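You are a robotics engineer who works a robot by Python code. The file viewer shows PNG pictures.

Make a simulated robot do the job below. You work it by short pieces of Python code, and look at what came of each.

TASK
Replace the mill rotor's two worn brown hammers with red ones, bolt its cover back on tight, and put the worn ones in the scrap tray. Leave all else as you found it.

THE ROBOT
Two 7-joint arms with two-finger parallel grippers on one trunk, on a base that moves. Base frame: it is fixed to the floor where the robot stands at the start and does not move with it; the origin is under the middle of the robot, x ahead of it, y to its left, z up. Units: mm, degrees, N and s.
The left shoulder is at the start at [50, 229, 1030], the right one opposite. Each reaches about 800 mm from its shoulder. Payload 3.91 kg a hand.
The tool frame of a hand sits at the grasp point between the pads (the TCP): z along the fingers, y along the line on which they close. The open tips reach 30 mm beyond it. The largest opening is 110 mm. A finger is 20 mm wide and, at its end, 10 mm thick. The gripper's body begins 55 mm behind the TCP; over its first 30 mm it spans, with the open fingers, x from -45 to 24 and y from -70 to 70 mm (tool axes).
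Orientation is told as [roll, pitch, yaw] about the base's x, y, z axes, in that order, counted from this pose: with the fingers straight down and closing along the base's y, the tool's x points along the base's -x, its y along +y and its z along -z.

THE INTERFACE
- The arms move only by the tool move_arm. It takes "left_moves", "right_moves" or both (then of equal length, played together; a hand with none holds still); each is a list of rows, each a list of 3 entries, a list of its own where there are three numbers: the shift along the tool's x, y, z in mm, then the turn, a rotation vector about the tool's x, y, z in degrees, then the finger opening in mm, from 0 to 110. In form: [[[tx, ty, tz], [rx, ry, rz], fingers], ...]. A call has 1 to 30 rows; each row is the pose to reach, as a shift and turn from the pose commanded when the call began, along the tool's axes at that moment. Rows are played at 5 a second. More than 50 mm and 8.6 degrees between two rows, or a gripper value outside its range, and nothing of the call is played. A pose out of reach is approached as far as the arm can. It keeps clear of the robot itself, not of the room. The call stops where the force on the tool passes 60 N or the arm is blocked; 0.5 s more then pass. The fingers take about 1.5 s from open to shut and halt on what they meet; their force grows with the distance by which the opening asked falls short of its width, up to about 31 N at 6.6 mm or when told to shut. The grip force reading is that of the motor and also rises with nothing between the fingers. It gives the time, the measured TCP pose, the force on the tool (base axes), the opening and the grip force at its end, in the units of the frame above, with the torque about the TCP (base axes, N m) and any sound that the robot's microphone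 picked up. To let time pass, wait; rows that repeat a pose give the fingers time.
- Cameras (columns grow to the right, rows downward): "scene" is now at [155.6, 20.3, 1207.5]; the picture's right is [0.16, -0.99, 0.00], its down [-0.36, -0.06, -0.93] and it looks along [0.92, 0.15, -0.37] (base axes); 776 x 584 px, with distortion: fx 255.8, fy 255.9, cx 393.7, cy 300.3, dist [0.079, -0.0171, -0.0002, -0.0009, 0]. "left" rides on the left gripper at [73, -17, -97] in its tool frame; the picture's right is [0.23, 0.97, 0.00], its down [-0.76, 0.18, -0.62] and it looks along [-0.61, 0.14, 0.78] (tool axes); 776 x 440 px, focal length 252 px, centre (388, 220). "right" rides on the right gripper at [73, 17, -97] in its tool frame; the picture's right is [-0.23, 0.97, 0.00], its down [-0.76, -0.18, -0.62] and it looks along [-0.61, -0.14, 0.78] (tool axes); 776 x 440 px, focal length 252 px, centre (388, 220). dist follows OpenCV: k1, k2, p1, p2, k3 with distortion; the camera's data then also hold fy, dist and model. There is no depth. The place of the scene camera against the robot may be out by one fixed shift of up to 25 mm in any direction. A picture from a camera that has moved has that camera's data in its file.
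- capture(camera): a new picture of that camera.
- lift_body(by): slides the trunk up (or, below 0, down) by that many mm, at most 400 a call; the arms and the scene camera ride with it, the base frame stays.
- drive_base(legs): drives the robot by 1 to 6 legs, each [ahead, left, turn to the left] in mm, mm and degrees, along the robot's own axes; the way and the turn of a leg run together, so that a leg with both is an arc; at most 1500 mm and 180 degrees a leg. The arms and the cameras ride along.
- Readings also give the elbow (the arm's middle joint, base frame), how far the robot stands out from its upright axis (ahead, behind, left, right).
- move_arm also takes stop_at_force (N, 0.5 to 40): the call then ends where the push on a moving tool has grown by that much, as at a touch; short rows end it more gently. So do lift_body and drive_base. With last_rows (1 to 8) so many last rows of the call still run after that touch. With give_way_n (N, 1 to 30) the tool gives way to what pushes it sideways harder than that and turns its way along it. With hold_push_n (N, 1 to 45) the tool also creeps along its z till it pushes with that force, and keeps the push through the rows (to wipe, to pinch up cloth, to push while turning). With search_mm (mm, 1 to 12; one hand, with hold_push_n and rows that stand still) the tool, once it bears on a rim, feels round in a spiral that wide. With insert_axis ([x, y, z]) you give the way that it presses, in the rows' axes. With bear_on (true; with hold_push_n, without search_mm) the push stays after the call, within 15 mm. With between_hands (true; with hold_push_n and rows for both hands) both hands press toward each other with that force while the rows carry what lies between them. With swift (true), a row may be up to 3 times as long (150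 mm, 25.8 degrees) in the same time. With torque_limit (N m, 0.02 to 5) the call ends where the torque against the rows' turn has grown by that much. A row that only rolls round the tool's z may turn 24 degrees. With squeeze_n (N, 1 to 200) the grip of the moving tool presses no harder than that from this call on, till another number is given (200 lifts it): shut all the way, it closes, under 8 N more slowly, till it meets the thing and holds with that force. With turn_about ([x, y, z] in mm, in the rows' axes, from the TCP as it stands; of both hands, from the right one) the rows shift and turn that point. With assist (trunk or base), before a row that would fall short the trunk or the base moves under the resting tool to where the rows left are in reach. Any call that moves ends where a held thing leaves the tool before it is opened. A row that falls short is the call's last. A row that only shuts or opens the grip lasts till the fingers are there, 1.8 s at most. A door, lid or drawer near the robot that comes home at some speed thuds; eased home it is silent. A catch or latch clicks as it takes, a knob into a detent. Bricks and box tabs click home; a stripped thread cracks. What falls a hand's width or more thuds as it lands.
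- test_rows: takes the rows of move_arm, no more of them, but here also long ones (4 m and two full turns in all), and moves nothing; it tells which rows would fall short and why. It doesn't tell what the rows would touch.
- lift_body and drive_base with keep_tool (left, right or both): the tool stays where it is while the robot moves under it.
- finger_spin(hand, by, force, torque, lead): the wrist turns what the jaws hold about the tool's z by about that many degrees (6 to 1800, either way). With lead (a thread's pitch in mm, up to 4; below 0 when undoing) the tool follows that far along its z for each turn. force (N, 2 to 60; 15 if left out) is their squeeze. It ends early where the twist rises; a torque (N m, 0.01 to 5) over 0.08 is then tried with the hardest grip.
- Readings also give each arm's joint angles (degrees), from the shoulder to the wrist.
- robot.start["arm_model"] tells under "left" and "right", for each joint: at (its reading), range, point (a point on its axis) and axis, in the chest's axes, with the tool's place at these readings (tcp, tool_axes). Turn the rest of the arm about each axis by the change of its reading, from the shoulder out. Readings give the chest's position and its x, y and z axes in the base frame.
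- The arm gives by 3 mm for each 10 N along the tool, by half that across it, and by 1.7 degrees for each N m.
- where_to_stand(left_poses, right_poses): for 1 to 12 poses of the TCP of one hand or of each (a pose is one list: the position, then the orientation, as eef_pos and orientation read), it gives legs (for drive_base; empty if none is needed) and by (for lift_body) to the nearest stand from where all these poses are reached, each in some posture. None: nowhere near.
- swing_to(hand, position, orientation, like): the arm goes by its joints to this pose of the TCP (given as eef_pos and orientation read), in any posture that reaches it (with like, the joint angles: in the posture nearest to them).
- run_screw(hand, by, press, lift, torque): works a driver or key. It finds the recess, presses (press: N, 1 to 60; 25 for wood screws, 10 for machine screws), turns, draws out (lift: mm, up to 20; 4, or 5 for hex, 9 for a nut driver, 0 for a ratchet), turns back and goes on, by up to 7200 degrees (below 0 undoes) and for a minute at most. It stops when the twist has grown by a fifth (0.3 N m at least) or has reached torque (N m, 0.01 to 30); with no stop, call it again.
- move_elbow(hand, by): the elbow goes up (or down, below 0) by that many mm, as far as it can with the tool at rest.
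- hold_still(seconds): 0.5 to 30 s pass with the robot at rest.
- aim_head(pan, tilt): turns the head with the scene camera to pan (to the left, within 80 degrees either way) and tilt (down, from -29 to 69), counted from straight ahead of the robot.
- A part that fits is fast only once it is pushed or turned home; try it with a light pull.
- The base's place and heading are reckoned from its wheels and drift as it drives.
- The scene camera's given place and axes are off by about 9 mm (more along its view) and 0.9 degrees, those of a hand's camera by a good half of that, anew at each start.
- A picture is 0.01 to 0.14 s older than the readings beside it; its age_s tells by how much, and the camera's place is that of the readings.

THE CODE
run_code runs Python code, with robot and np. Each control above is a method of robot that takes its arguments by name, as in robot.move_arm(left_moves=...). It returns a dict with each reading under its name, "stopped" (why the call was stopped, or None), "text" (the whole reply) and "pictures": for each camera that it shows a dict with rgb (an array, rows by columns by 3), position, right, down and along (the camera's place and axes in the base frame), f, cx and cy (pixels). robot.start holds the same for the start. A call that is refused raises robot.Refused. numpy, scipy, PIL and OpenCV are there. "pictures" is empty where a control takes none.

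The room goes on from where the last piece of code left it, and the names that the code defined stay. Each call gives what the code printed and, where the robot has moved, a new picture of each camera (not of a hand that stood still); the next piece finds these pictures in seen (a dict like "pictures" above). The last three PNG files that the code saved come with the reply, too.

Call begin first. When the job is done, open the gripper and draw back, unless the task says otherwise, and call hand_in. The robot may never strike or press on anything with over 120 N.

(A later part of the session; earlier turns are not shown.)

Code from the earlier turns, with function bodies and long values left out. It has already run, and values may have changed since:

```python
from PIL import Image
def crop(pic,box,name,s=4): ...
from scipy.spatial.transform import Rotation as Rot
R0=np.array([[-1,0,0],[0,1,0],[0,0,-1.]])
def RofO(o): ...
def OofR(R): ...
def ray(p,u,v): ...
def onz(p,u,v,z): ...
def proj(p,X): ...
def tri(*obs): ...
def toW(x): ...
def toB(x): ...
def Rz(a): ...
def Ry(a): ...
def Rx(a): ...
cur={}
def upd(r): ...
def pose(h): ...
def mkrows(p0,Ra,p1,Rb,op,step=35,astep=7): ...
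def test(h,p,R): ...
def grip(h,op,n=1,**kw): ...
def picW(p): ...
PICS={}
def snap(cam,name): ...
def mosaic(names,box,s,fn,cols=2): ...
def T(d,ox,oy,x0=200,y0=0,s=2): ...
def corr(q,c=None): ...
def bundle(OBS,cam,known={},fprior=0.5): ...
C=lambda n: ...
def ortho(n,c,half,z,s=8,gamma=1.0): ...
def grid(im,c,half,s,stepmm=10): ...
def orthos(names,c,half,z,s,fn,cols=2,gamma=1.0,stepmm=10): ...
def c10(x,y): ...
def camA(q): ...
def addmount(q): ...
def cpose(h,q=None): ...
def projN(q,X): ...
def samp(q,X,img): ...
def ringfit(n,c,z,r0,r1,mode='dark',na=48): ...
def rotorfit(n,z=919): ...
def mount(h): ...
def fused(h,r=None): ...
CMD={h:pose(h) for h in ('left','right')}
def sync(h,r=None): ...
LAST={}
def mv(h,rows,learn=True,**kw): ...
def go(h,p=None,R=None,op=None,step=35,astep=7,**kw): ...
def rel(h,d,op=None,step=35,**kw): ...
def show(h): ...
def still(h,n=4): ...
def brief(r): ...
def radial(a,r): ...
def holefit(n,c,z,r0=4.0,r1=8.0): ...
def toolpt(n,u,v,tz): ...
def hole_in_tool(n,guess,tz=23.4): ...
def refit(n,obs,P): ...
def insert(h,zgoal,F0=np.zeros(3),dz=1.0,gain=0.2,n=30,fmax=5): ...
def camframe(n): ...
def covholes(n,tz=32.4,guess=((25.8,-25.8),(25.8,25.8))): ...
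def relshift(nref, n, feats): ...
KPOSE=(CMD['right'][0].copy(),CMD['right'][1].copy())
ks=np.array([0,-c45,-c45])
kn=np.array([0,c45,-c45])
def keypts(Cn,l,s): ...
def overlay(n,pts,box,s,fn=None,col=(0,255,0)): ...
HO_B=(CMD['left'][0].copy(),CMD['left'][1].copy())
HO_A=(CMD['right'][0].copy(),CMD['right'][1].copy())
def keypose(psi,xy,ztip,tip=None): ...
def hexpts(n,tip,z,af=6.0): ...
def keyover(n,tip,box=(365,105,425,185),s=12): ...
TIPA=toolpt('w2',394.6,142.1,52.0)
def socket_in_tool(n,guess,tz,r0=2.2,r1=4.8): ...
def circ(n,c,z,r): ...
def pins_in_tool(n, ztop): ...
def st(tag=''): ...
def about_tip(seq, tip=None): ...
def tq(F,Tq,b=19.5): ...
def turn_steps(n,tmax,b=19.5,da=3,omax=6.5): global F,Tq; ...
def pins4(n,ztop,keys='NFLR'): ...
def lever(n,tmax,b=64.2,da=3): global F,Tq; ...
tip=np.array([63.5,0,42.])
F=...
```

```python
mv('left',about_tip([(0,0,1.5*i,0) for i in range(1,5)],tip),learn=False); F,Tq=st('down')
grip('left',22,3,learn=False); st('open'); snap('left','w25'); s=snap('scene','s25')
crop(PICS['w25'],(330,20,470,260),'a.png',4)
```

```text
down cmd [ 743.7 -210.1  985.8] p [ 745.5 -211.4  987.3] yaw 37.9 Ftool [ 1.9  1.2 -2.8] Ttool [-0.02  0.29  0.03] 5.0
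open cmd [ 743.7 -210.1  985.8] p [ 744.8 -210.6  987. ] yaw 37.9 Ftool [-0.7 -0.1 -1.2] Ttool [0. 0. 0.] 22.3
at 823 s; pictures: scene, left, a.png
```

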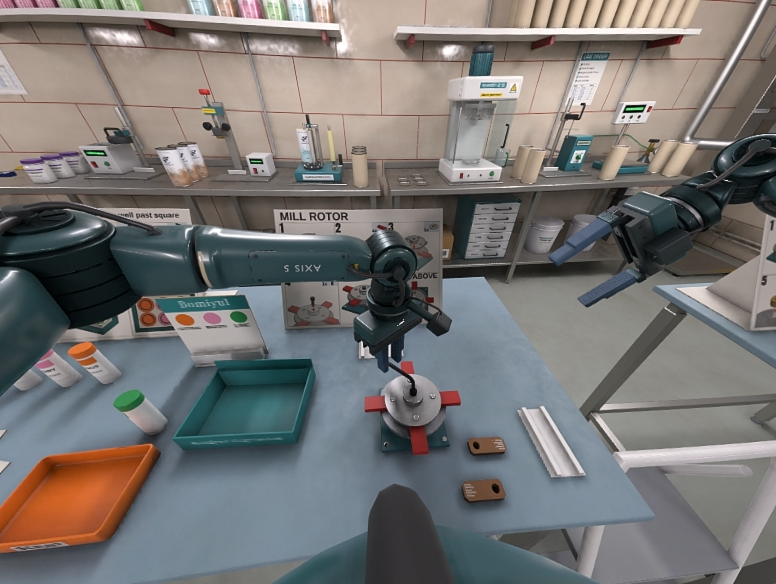

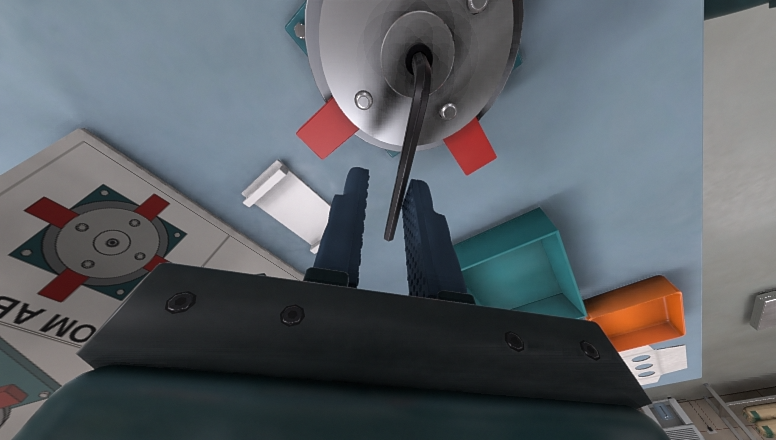

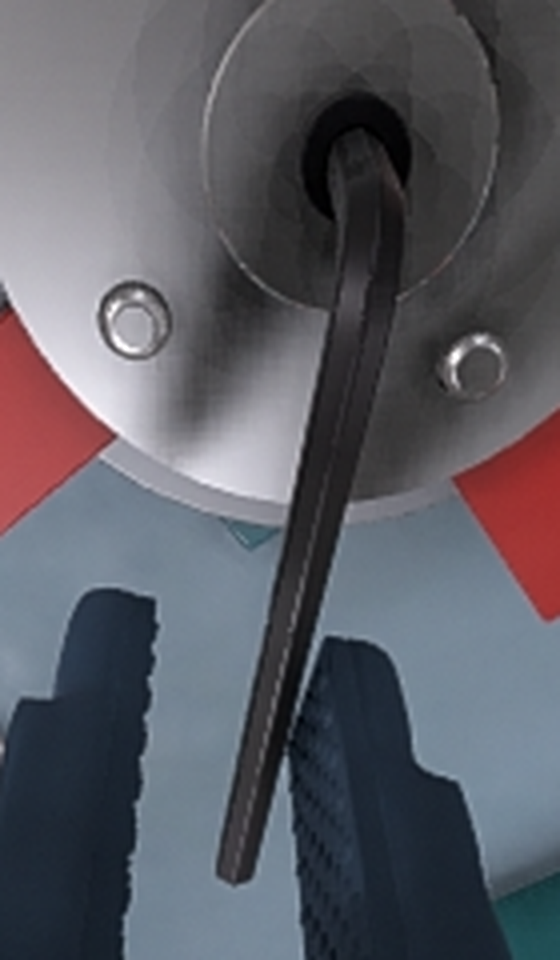

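```python
b_=toolpt('w25',330+356/4,20+152/4,45.2); print('socket',b_.round(1))
for tz in (16,18,20,22,24,26):
    e=toolpt('w25',388.5,240,tz); print(tz,e.round(1),'dist from tip',np.linalg.norm(e-(b_+[0,0,5])).round(1))
print('nominal',np.hypot(93.3+1.5,33))
k_=toolpt('w25',330+370/4,20+270/4,18); e=toolpt('w25',388.5,240,21)
ang=np.degrees(np.arctan2(k_[1]-e[1],k_[0]-e[0])); print(k_,ang)
```

```text
socket [62.8  1.5 45.2]
16 [-26.6   7.3  16. ] dist from tip 96.0
18 [-28.5   7.8  18. ] dist from tip 97.0
20 [-30.3   8.2  20. ] dist from tip 98.2
22 [-32.2   8.6  22. ] dist from tip 99.4
24 [-34.   9.  24.] dist from tip 100.6
26 [-35.8   9.5  26. ] dist from tip 101.9
nominal 100.37947997474384
[55.8254472   2.37907182 18.        ] -3.9553320160764085
at 823 s; pictures: none, as the robot has not moved
```

```python
Rk=Rz(-4.0)@Ry(3.7); tp=np.array([63.0,1.5,50.2]); d=tp-Rk@np.array([18.7,0.8,52]); rv=Rot.from_matrix(Rk).as_rotvec(degrees=True); print(d,rv)
mv('left',[[(d*i/10).tolist(),(rv*i/10).tolist(),22] for i in range(1,11)],learn=False); st('in'); snap('left','w26')
grip('left',0,3,learn=False); F,Tq=st('closed'); snap('left','w27')
Image.fromarray(np.hstack([keyover('w26',TIPA),keyover('w27',TIPA)])).save('b.png')
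```

```text
[40.98112431  2.23775626 -0.48485799] [ 0.12915436  3.69849689 -3.99860961]
in cmd [ 710.1 -233.6  986.3] p [ 711.7 -235.4  985.8] yaw 42.0 Ftool [-0.2 -0.1 -1.7] Ttool [0.02 0.01 0.01] 22.3
closed cmd [ 710.1 -233.6  986.3] p [ 711.5 -235.3  985.8] yaw 42.0 Ftool [-0.6 -0.5  0.4] Ttool [-0.02 -0.02 -0.03] 4.9
at 829 s; pictures: scene, left, b.png
```

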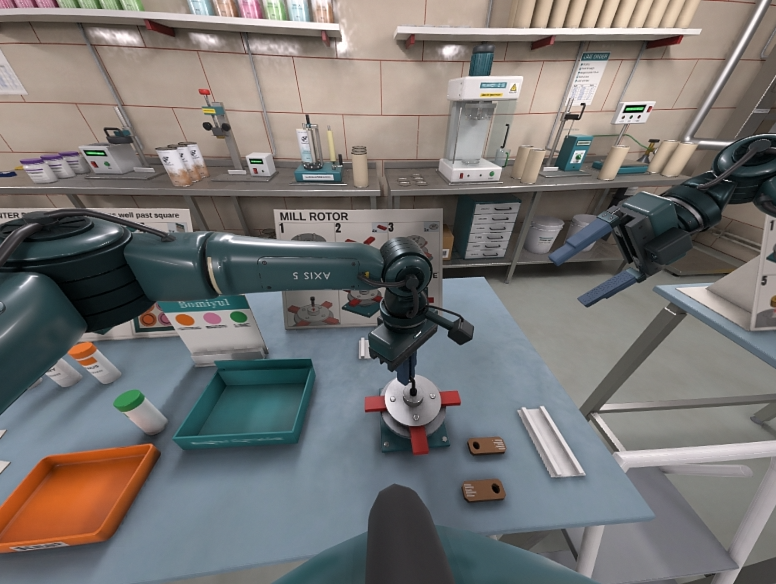

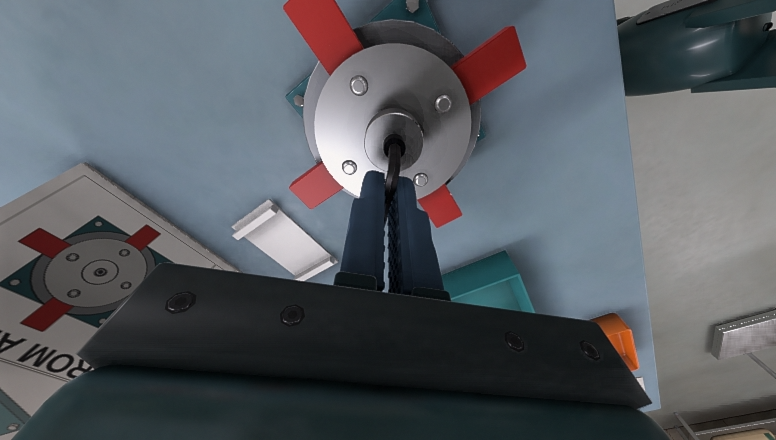

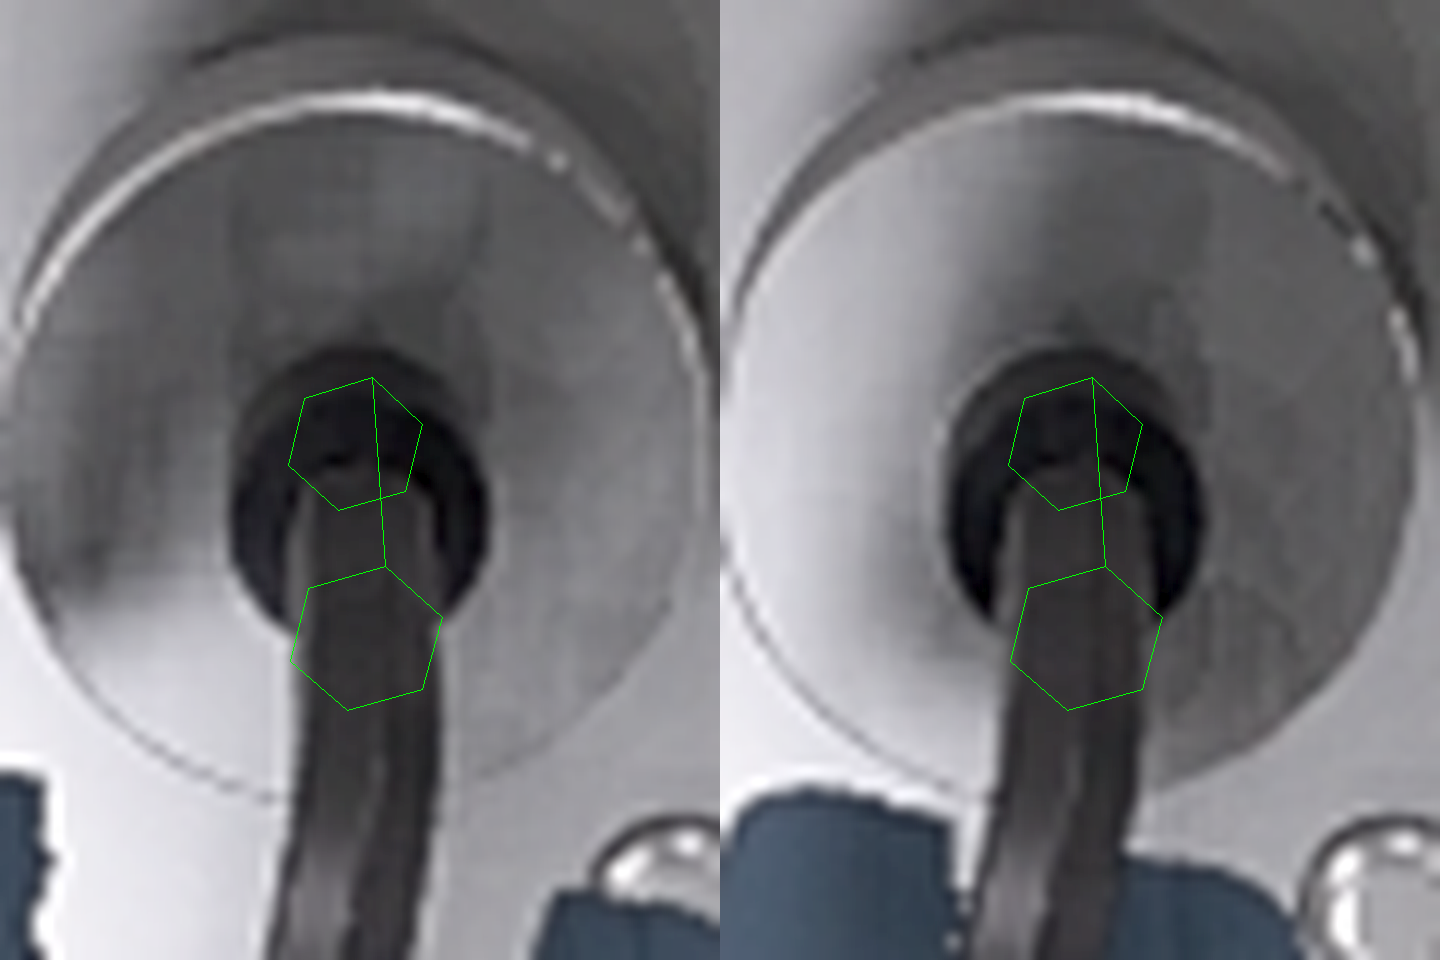

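```python
tp=np.array([17.5,0.4,48.]); rows=[]
for i in (1,2,3):
    Rk=Ry(-3.5*i/3); rows.append([(tp-Rk@tp).tolist(),[0,-3.5*i/3,0],0])
mv('left',rows,learn=False); F,Tq=st('upright'); print(OofR(LAST['left'][1]).round(1))
for i in range(6):
    lat=np.where(np.abs(F[:2])>2,F[:2]*0.12,0)
    mv('left',about_tip([(lat[0],lat[1],-0.8,0),(lat[0],lat[1],-1.6,0)]),learn=False); F,Tq=st('up')
    if np.linalg.norm(F)>9: break
else:
    sync('left'); rel('left',[0,0,25],step=6); rel('left',[10,10,0])
snap('left','w28'); Image.fromarray(keyover('w28',TIPA)).save('b.png')
```

```text
upright cmd [ 707.9 -235.5  987.5] p [ 710.1 -237.6  987.9] yaw 42.0 Ftool [ 0.9 -0.3  0.4] Ttool [-0.01  0.08 -0.02] 4.9
[-0.1  0.5 42. ]
up cmd [ 707.9 -235.5  989.1] p [ 710.1 -238.7  989.5] yaw 42.0 Ftool [ 0.3  0.1 -0.3] Ttool [-0.    0.05 -0.04] 4.9
up cmd [ 707.9 -235.5  990.7] p [ 709.2 -237.5  989.6] yaw 42.0 Ftool [ 1.9 -1.3  1.2] Ttool [ 0.07  0.11 -0.06] 4.9
up cmd [ 707.9 -235.5  992.3] p [ 710.7 -236.7  992.4] yaw 42.0 Ftool [-0.3  0.4 -0.7] Ttool [-0.01  0.03  0.02] 4.9
up cmd [ 707.9 -235.5  993.9] p [ 709.1 -235.   994.1] yaw 42.0 Ftool [ 0.9 -0.   0.2] Ttool [-0.01 -0.04 -0.04] 4.9
up cmd [ 707.9 -235.4  995.5] p [ 710.3 -235.1  995.5] yaw 42.0 Ftool [ 0.3 -0.2  1. ] Ttool [0.03 0.   0.  ] 4.9
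up cmd [ 707.9 -235.4  997.1] p [ 709.6 -236.2  997.2] yaw 42.0 Ftool [ 0.5  0.9 -0.6] Ttool [-0.03  0.01 -0.02] 4.9
at 840 s; pictures: scene, left, b.png
```

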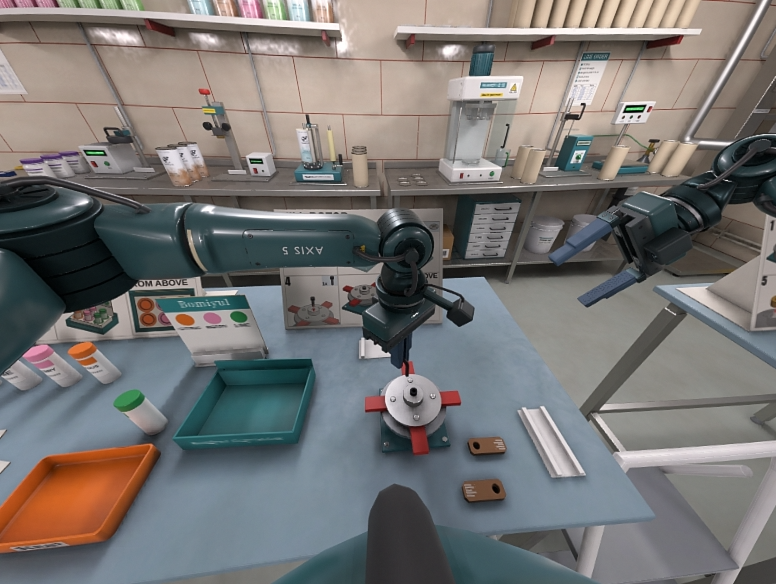

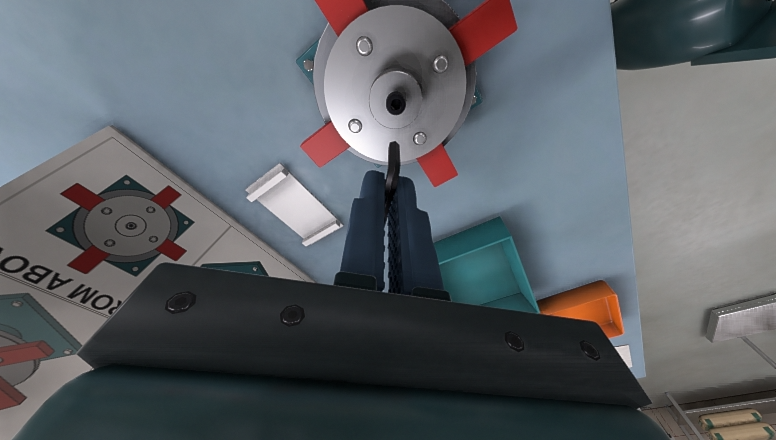

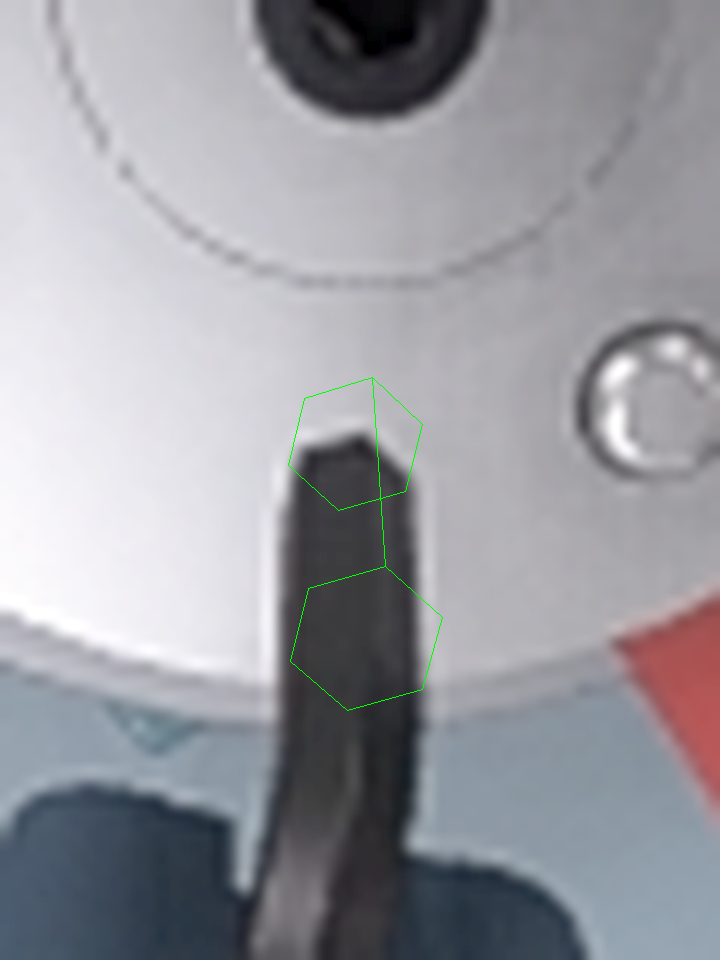

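```python
go('left',[705,-200,1060],Rz(0)@R0,step=15,astep=5); go('left',HO_B[0],HO_B[1],step=15,astep=5); go('left',HO_B[0],HO_B[1]); show('left')
go('right',HO_A[0]-100*kn,HO_A[1],op=26,step=20); go('right',HO_A[0]-60*kn,HO_A[1],step=10); go('right',HO_A[0]-60*kn,HO_A[1]); show('right'); snap('right','ho7r'); snap('left','ho7')
mosaic(['ho6r','ho7r'],(330,80,470,240),5,'a.png'); mosaic(['ho6','ho7'],(200,100,470,280),2,'b.png')
```

```text
left p [ 691.9 -156.5 1044.2] cmd [ 691.9 -156.7 1044.6] rpy [-44.7   0.    0.3] F [-0.4 -0.2 -0.4] T [ 0.01 -0.    0.02] open 4.9 grip 31.3 q [75.1, 47.4, -78.9, 120.4, -82.7, 52.9, -112.7]
right p [ 734.5 -229.3 1088. ] cmd [ 735.  -229.  1088.6] rpy [-45.1   0.  179.9] F [-0.  -0.2  0.7] T [0.   0.   0.01] open 25.7 grip 0.2 q [81.6, 45.4, -78.6, 111.1, -72.4, 56.7, 59.6]
at 850 s; pictures: scene, right, left, a.png, b.png
```

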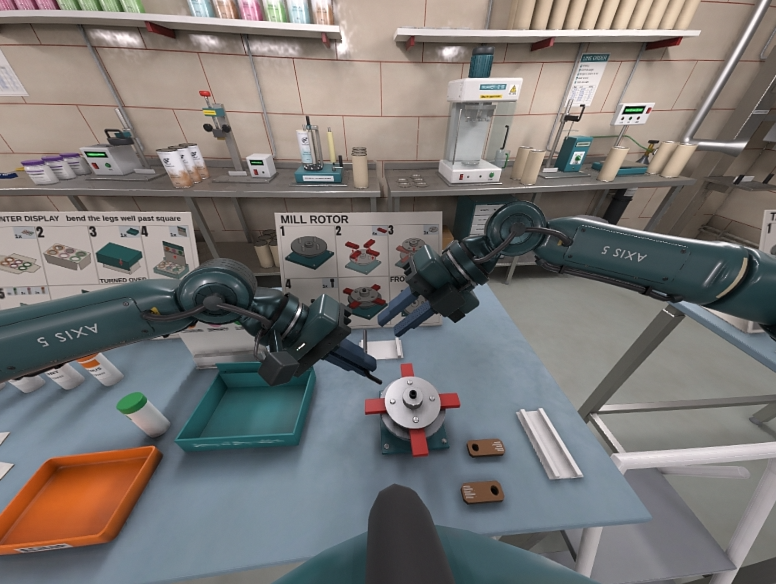

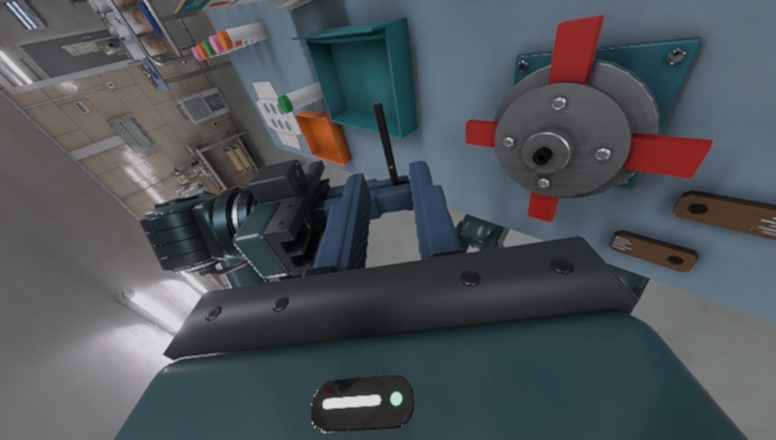

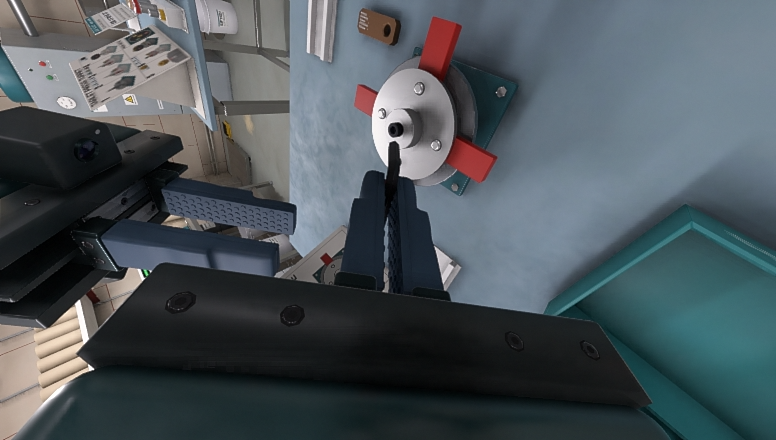

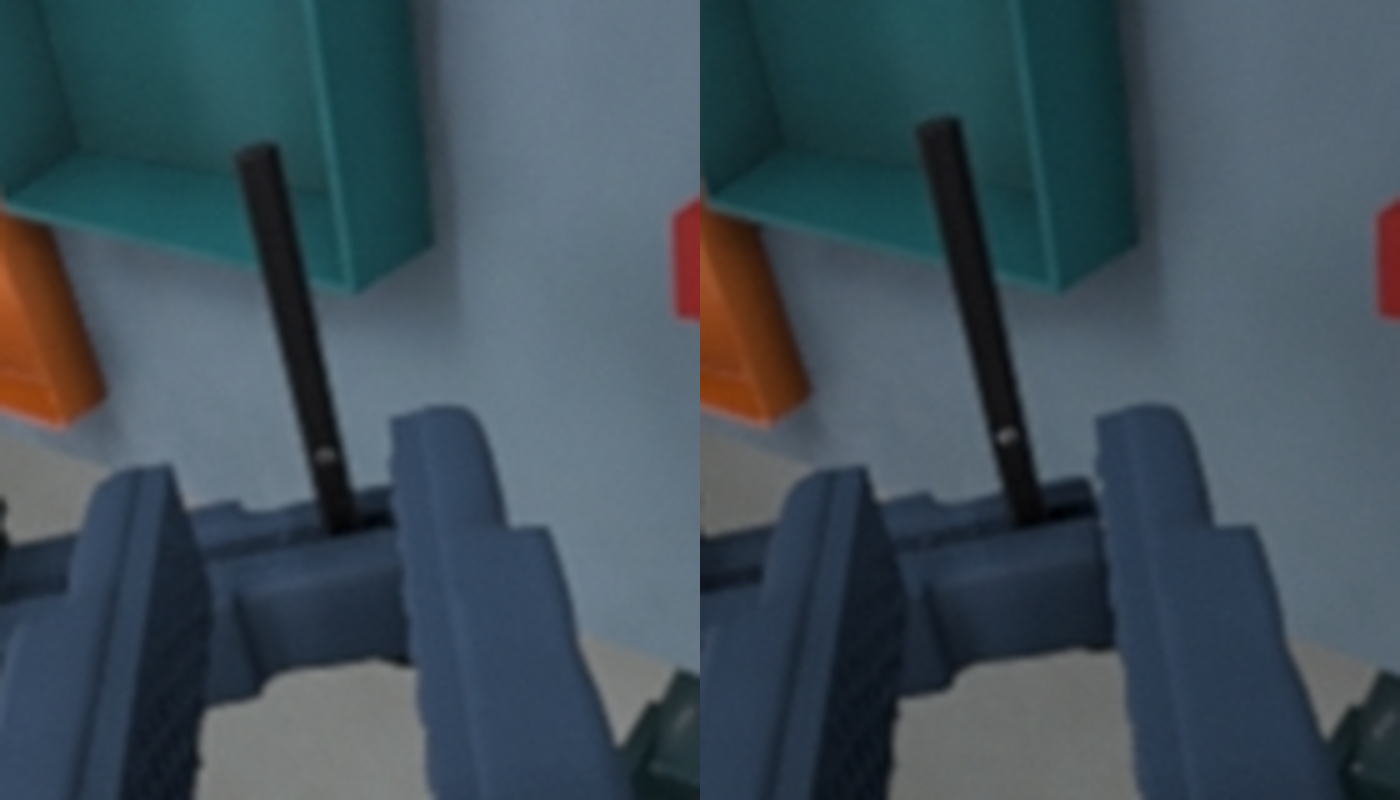

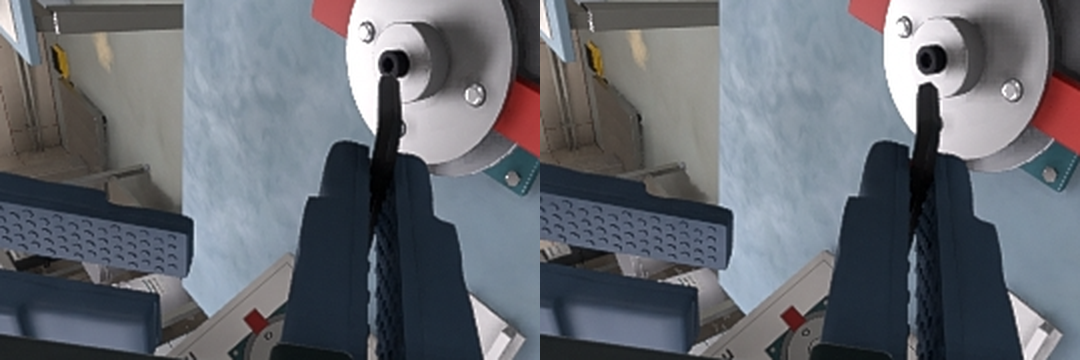

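```python
a=toolpt('ho6r',330+325/5,80+456/5,80); b=toolpt('ho7r',330+307/5,80+436/5,80); d=b-a
a2=toolpt('ho6r',330+256/5,80+155/5,83); b2=toolpt('ho7r',330+239/5,80+128/5,83); print(d.round(1),(b2-a2).round(1))
d=(d+b2-a2)/2
pA2=CMD['right'][0]+HO_A[1]@np.array([d[0],d[1],60.])
go('right',pA2-20*kn,HO_A[1],step=8); r=go('right',pA2,HO_A[1],step=3,stop_at_force=4); show('right'); snap('right','ho8r')
mosaic(['ky4','ho8r'],(330,110,470,280),4,'a.png')
```

```text
[ 4.2 -2.1  0. ] [ 4.1 -1.5 -0. ]
right p [ 739.3 -186.5 1048.1] cmd [ 739.2 -185.5 1047.5] rpy [-45.1   0.  179.9] F [ 0.   0.5 -0.1] T [-0.01 -0.01  0.02] open 25.7 grip 0.0 q [78.5, 38.0, -82.4, 107.9, -79.6, 51.6, 62.9]
at 854 s; pictures: scene, right, a.png
```

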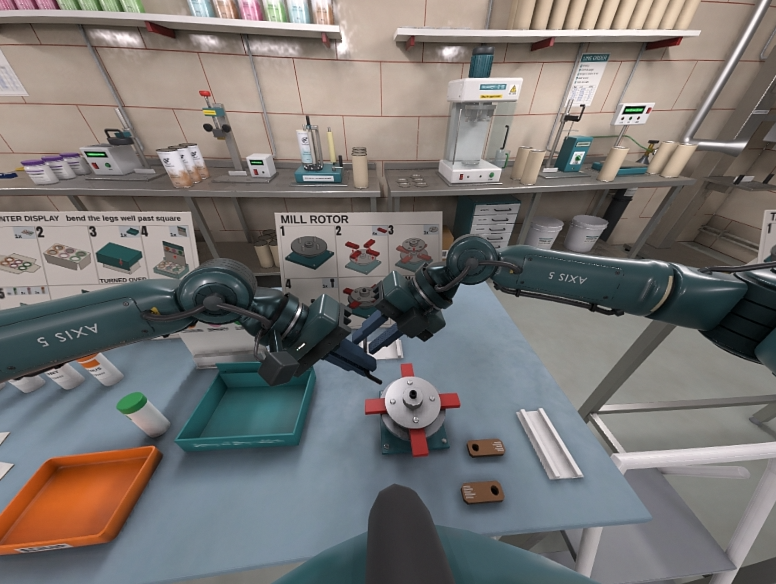

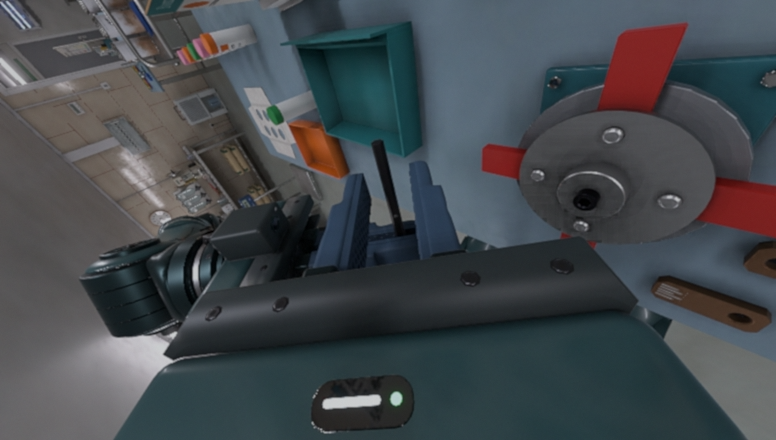

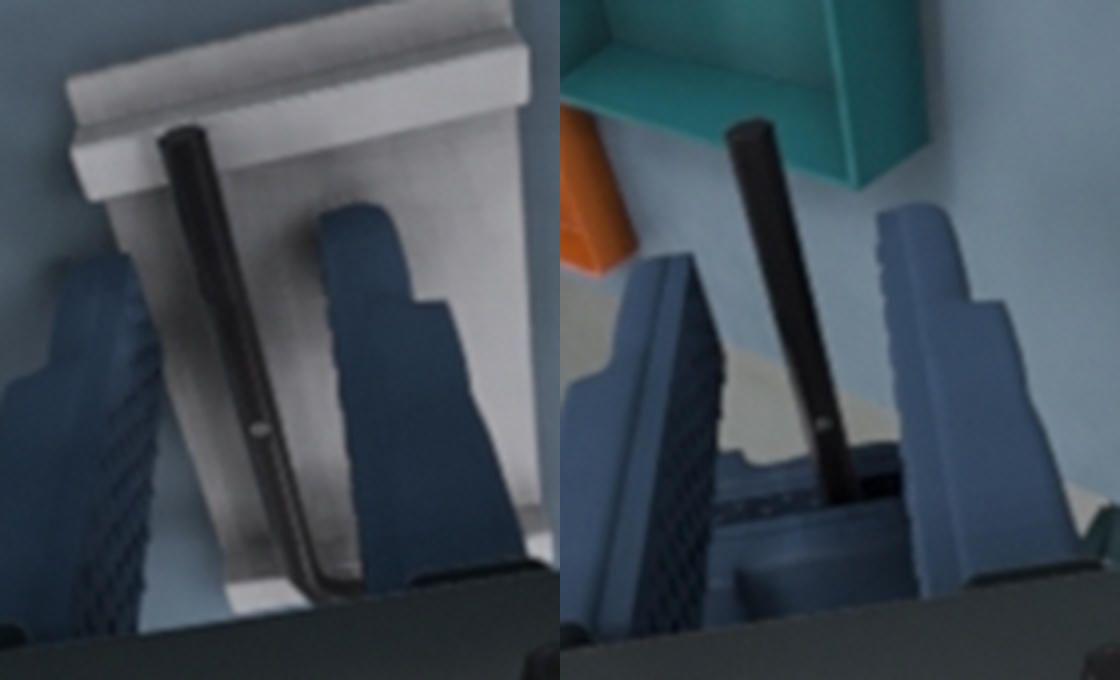

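```python
grip('right',0,4,learn=False,squeeze_n=14); show('right'); print(still('right'))
if 5<cur['right_opening']<7.5 and cur['right_grip_force']>6:
    grip('left',30,2,learn=False); show('right'); rel('left',-70*ks,step=8); snap('right','ho9r'); snap('left','ho9'); show('left')
    mosaic(['ho1r','ho9r'],(330,110,470,280),4,'a.png'); mosaic(['ho1','ho9'],(320,80,460,260),4,'b.png')
```

```text
right p [ 739.1 -186.3 1048.1] cmd [ 739.2 -185.5 1047.5] rpy [-45.1   0.  179.9] F [-0.4 -0.4 -0.3] T [-0.01  0.02 -0.02] open 6.3 grip 16.1 q [78.5, 37.9, -82.4, 107.9, -79.6, 51.6, 62.9]
(array([-0.21736912, -0.0524468 , -0.2       ]), array([ 0.00899804,  0.0389748 , -0.02      ]))
right p [ 739.1 -186.3 1048.1] cmd [ 739.2 -185.5 1047.5] rpy [-45.1   0.  179.9] F [ 0.3 -0.2 -0.1] T [-0.02 -0.05 -0.02] open 6.3 grip 16.4 q [78.5, 38.0, -82.4, 107.9, -79.6, 51.6, 62.9]
left p [ 692.6 -104.7 1095.1] cmd [ 692.  -106.7 1094.2] rpy [-44.7   0.   -0.3] F [ 0.4 -0.7 -0.2] T [-0.04 -0.02 -0.01] open 29.9 grip 0.0 q [77.6, 55.9, -72.7, 121.6, -71.6, 59.5, -119.6]
at 860 s; pictures: scene, right, left, a.png, b.png
```

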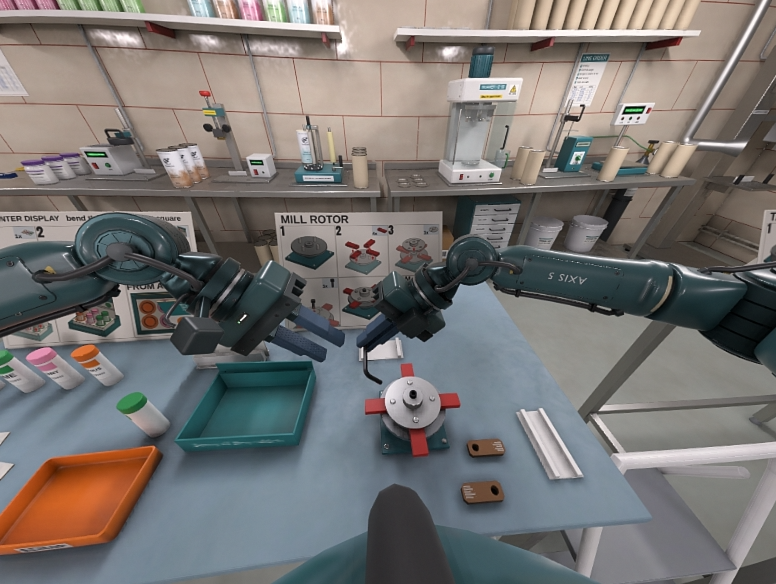

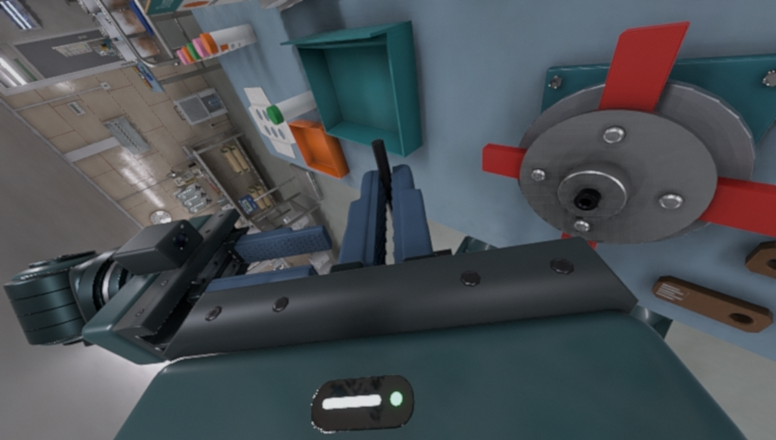

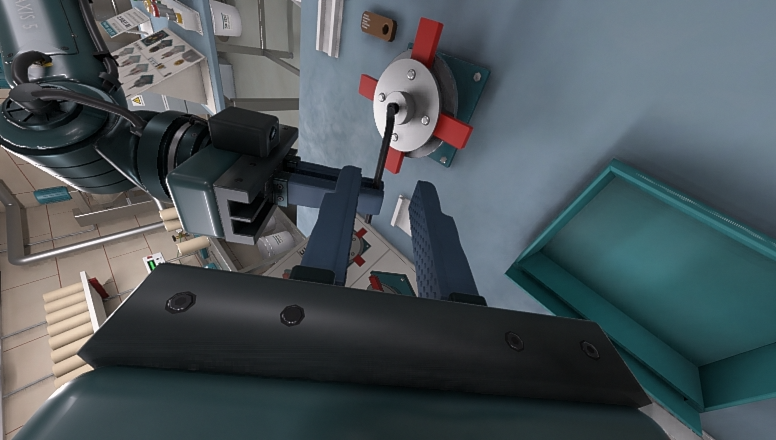

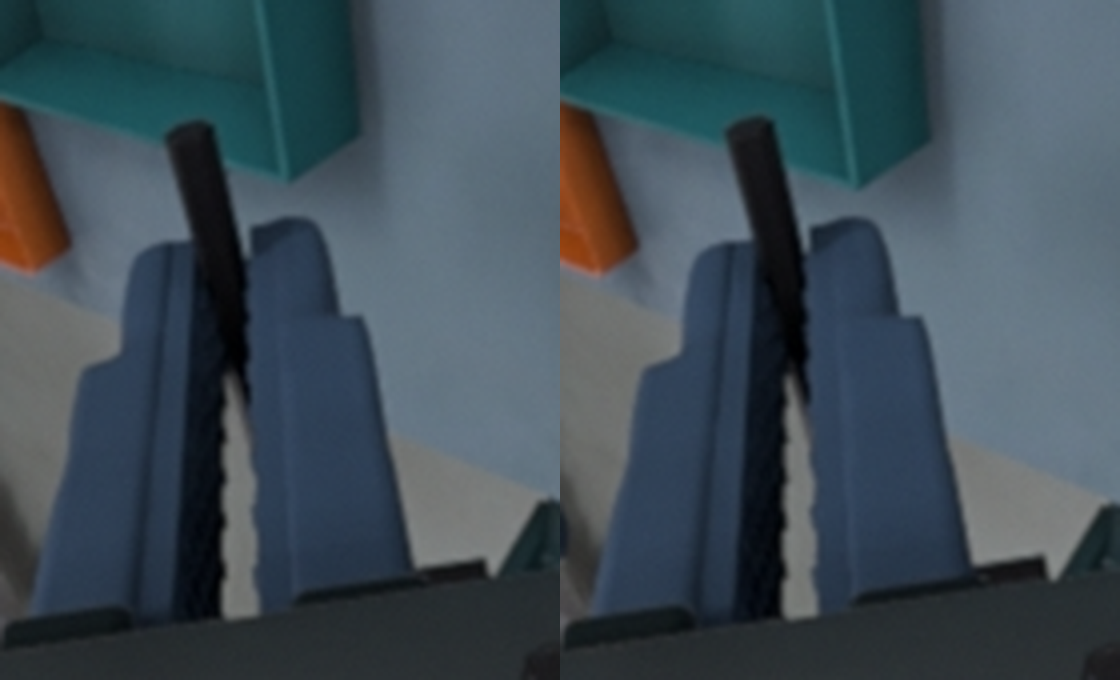

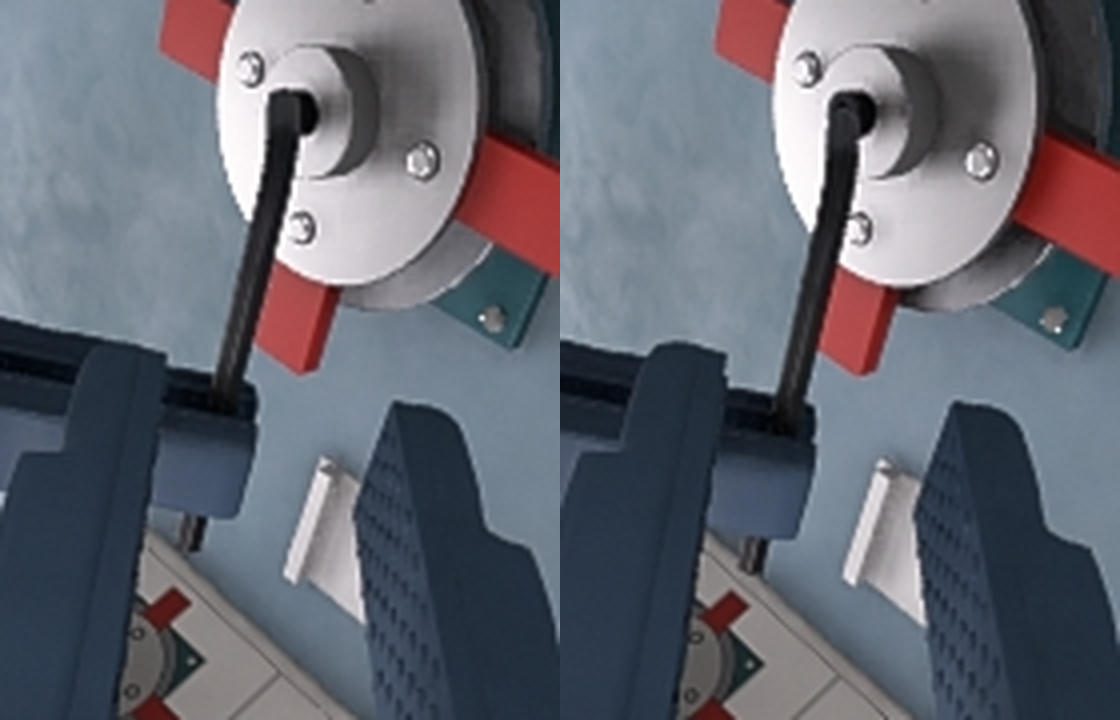

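```python
go('left',[700,80,1100],Rz(0)@R0,step=25,astep=5)
go('right',[750,-200,1050],Rz(-180)@R0,step=20,astep=5); go('right',[800,-200,1040],KPOSE[1],step=20,astep=5)
go('right',KPOSE[0]+[0,0,60],KPOSE[1],step=20); go('right',KPOSE[0]+[0,0,20],KPOSE[1],step=8); go('right',KPOSE[0]+[0,0,8],KPOSE[1],step=4); r=go('right',KPOSE[0]+[0,0,2],KPOSE[1],step=1.5,stop_at_force=3); show('right'); snap('right','ky7')
mosaic(['ky5','ky7'],(330,110,470,280),5,'a.png')
```

```text
right p [ 857.5 -178.5  900.1] cmd [ 857.8 -179.3  899.4] rpy [  0.1   0.2 -90.9] F [ 0.5 -0.3  0.6] T [ 0.02 -0.   -0.02] open 6.3 grip 15.7 q [80.7, 0.9, -99.0, 53.4, -92.0, 76.9, -35.8]
at 874 s; pictures: scene, right, left, a.png
```

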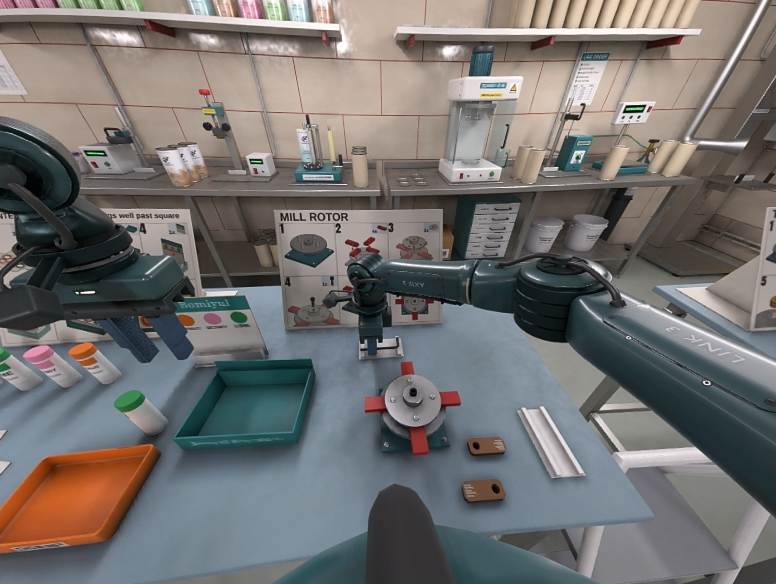

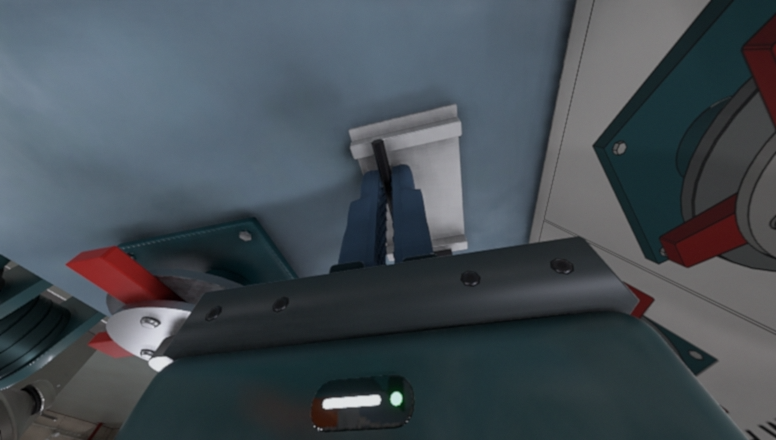

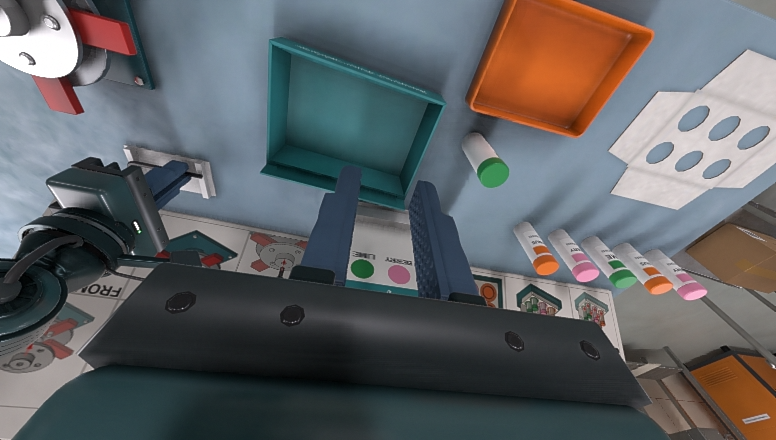

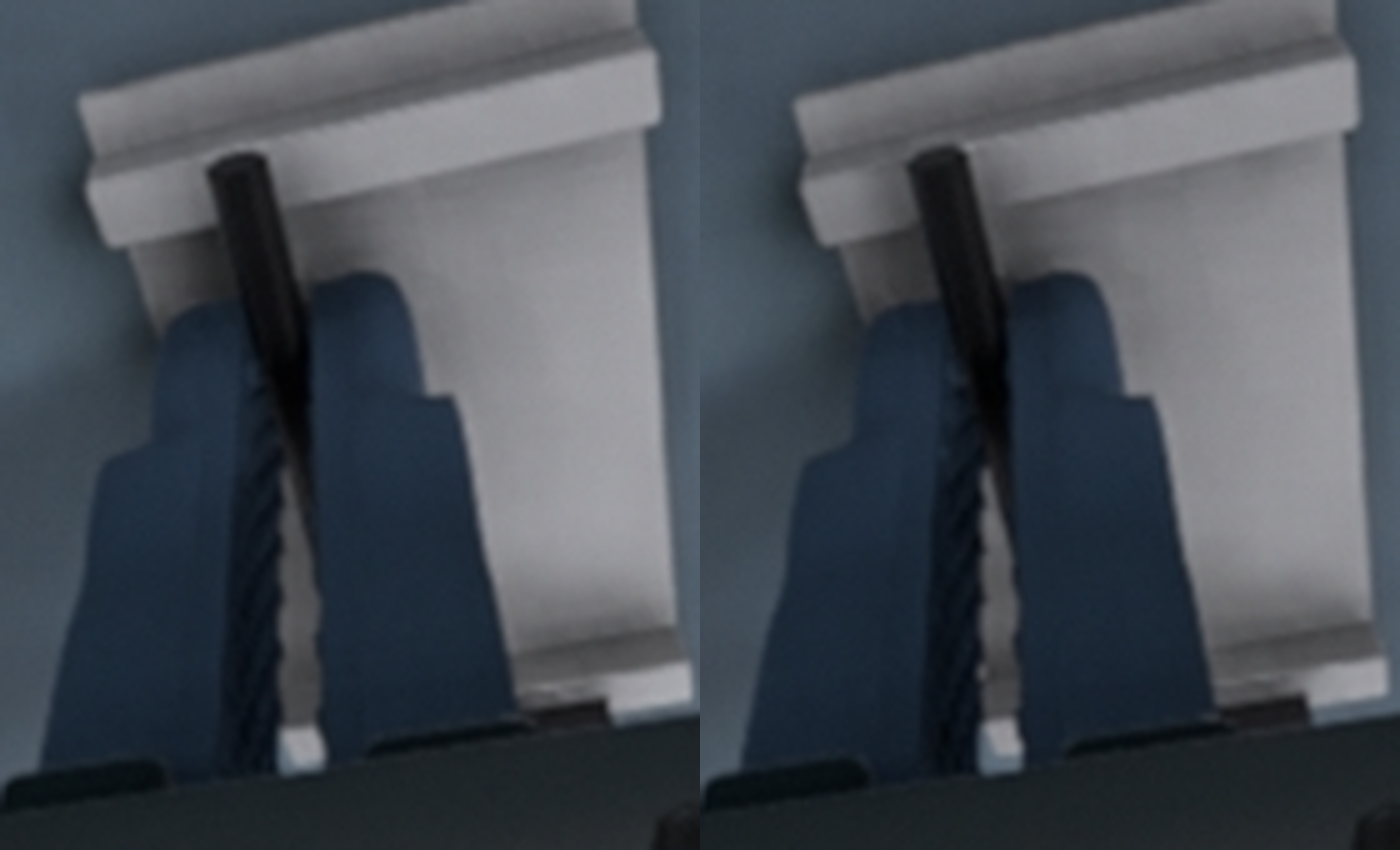

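```python
rel('right',[0,-1.5,0],learn=False)
r=rel('right',[0,0,-4.5],step=0.5,stop_at_force=2.0,learn=False); show('right'); snap('right','ky8')
mv('right',[[[0,0,0],[0,0,0],o] for o in (12,18,26,26)],learn=False,squeeze_n=200); snap('right','ky9')
rel('right',[0,0,18],step=5); snap('right','ky10'); rel('right',[0,0,100],step=20)
mosaic(['ky8','ky9','ky4'],(330,110,470,280),3,'a.png',3); orthos(['ky3','ky10'],[865,-200],58,874,6,'b.png',2)
```

```text
STOP stopped in row 8 (right hand): the force on the tool changed by as much as was asked; the commanded pose now lies on the row's line, as far along as the tool got
right p [ 857.4 -181.3  897.5] cmd [ 857.4 -181.3  897.5] rpy [  0.1   0.2 -90.9] F [-0.8 -0.4 -0.1] T [-0.   -0.05  0.02] open 6.3 grip 16.0 q [80.6, 1.1, -99.1, 53.5, -92.1, 76.8, -35.9]
at 881 s; pictures: scene, right, a.png, b.png
```

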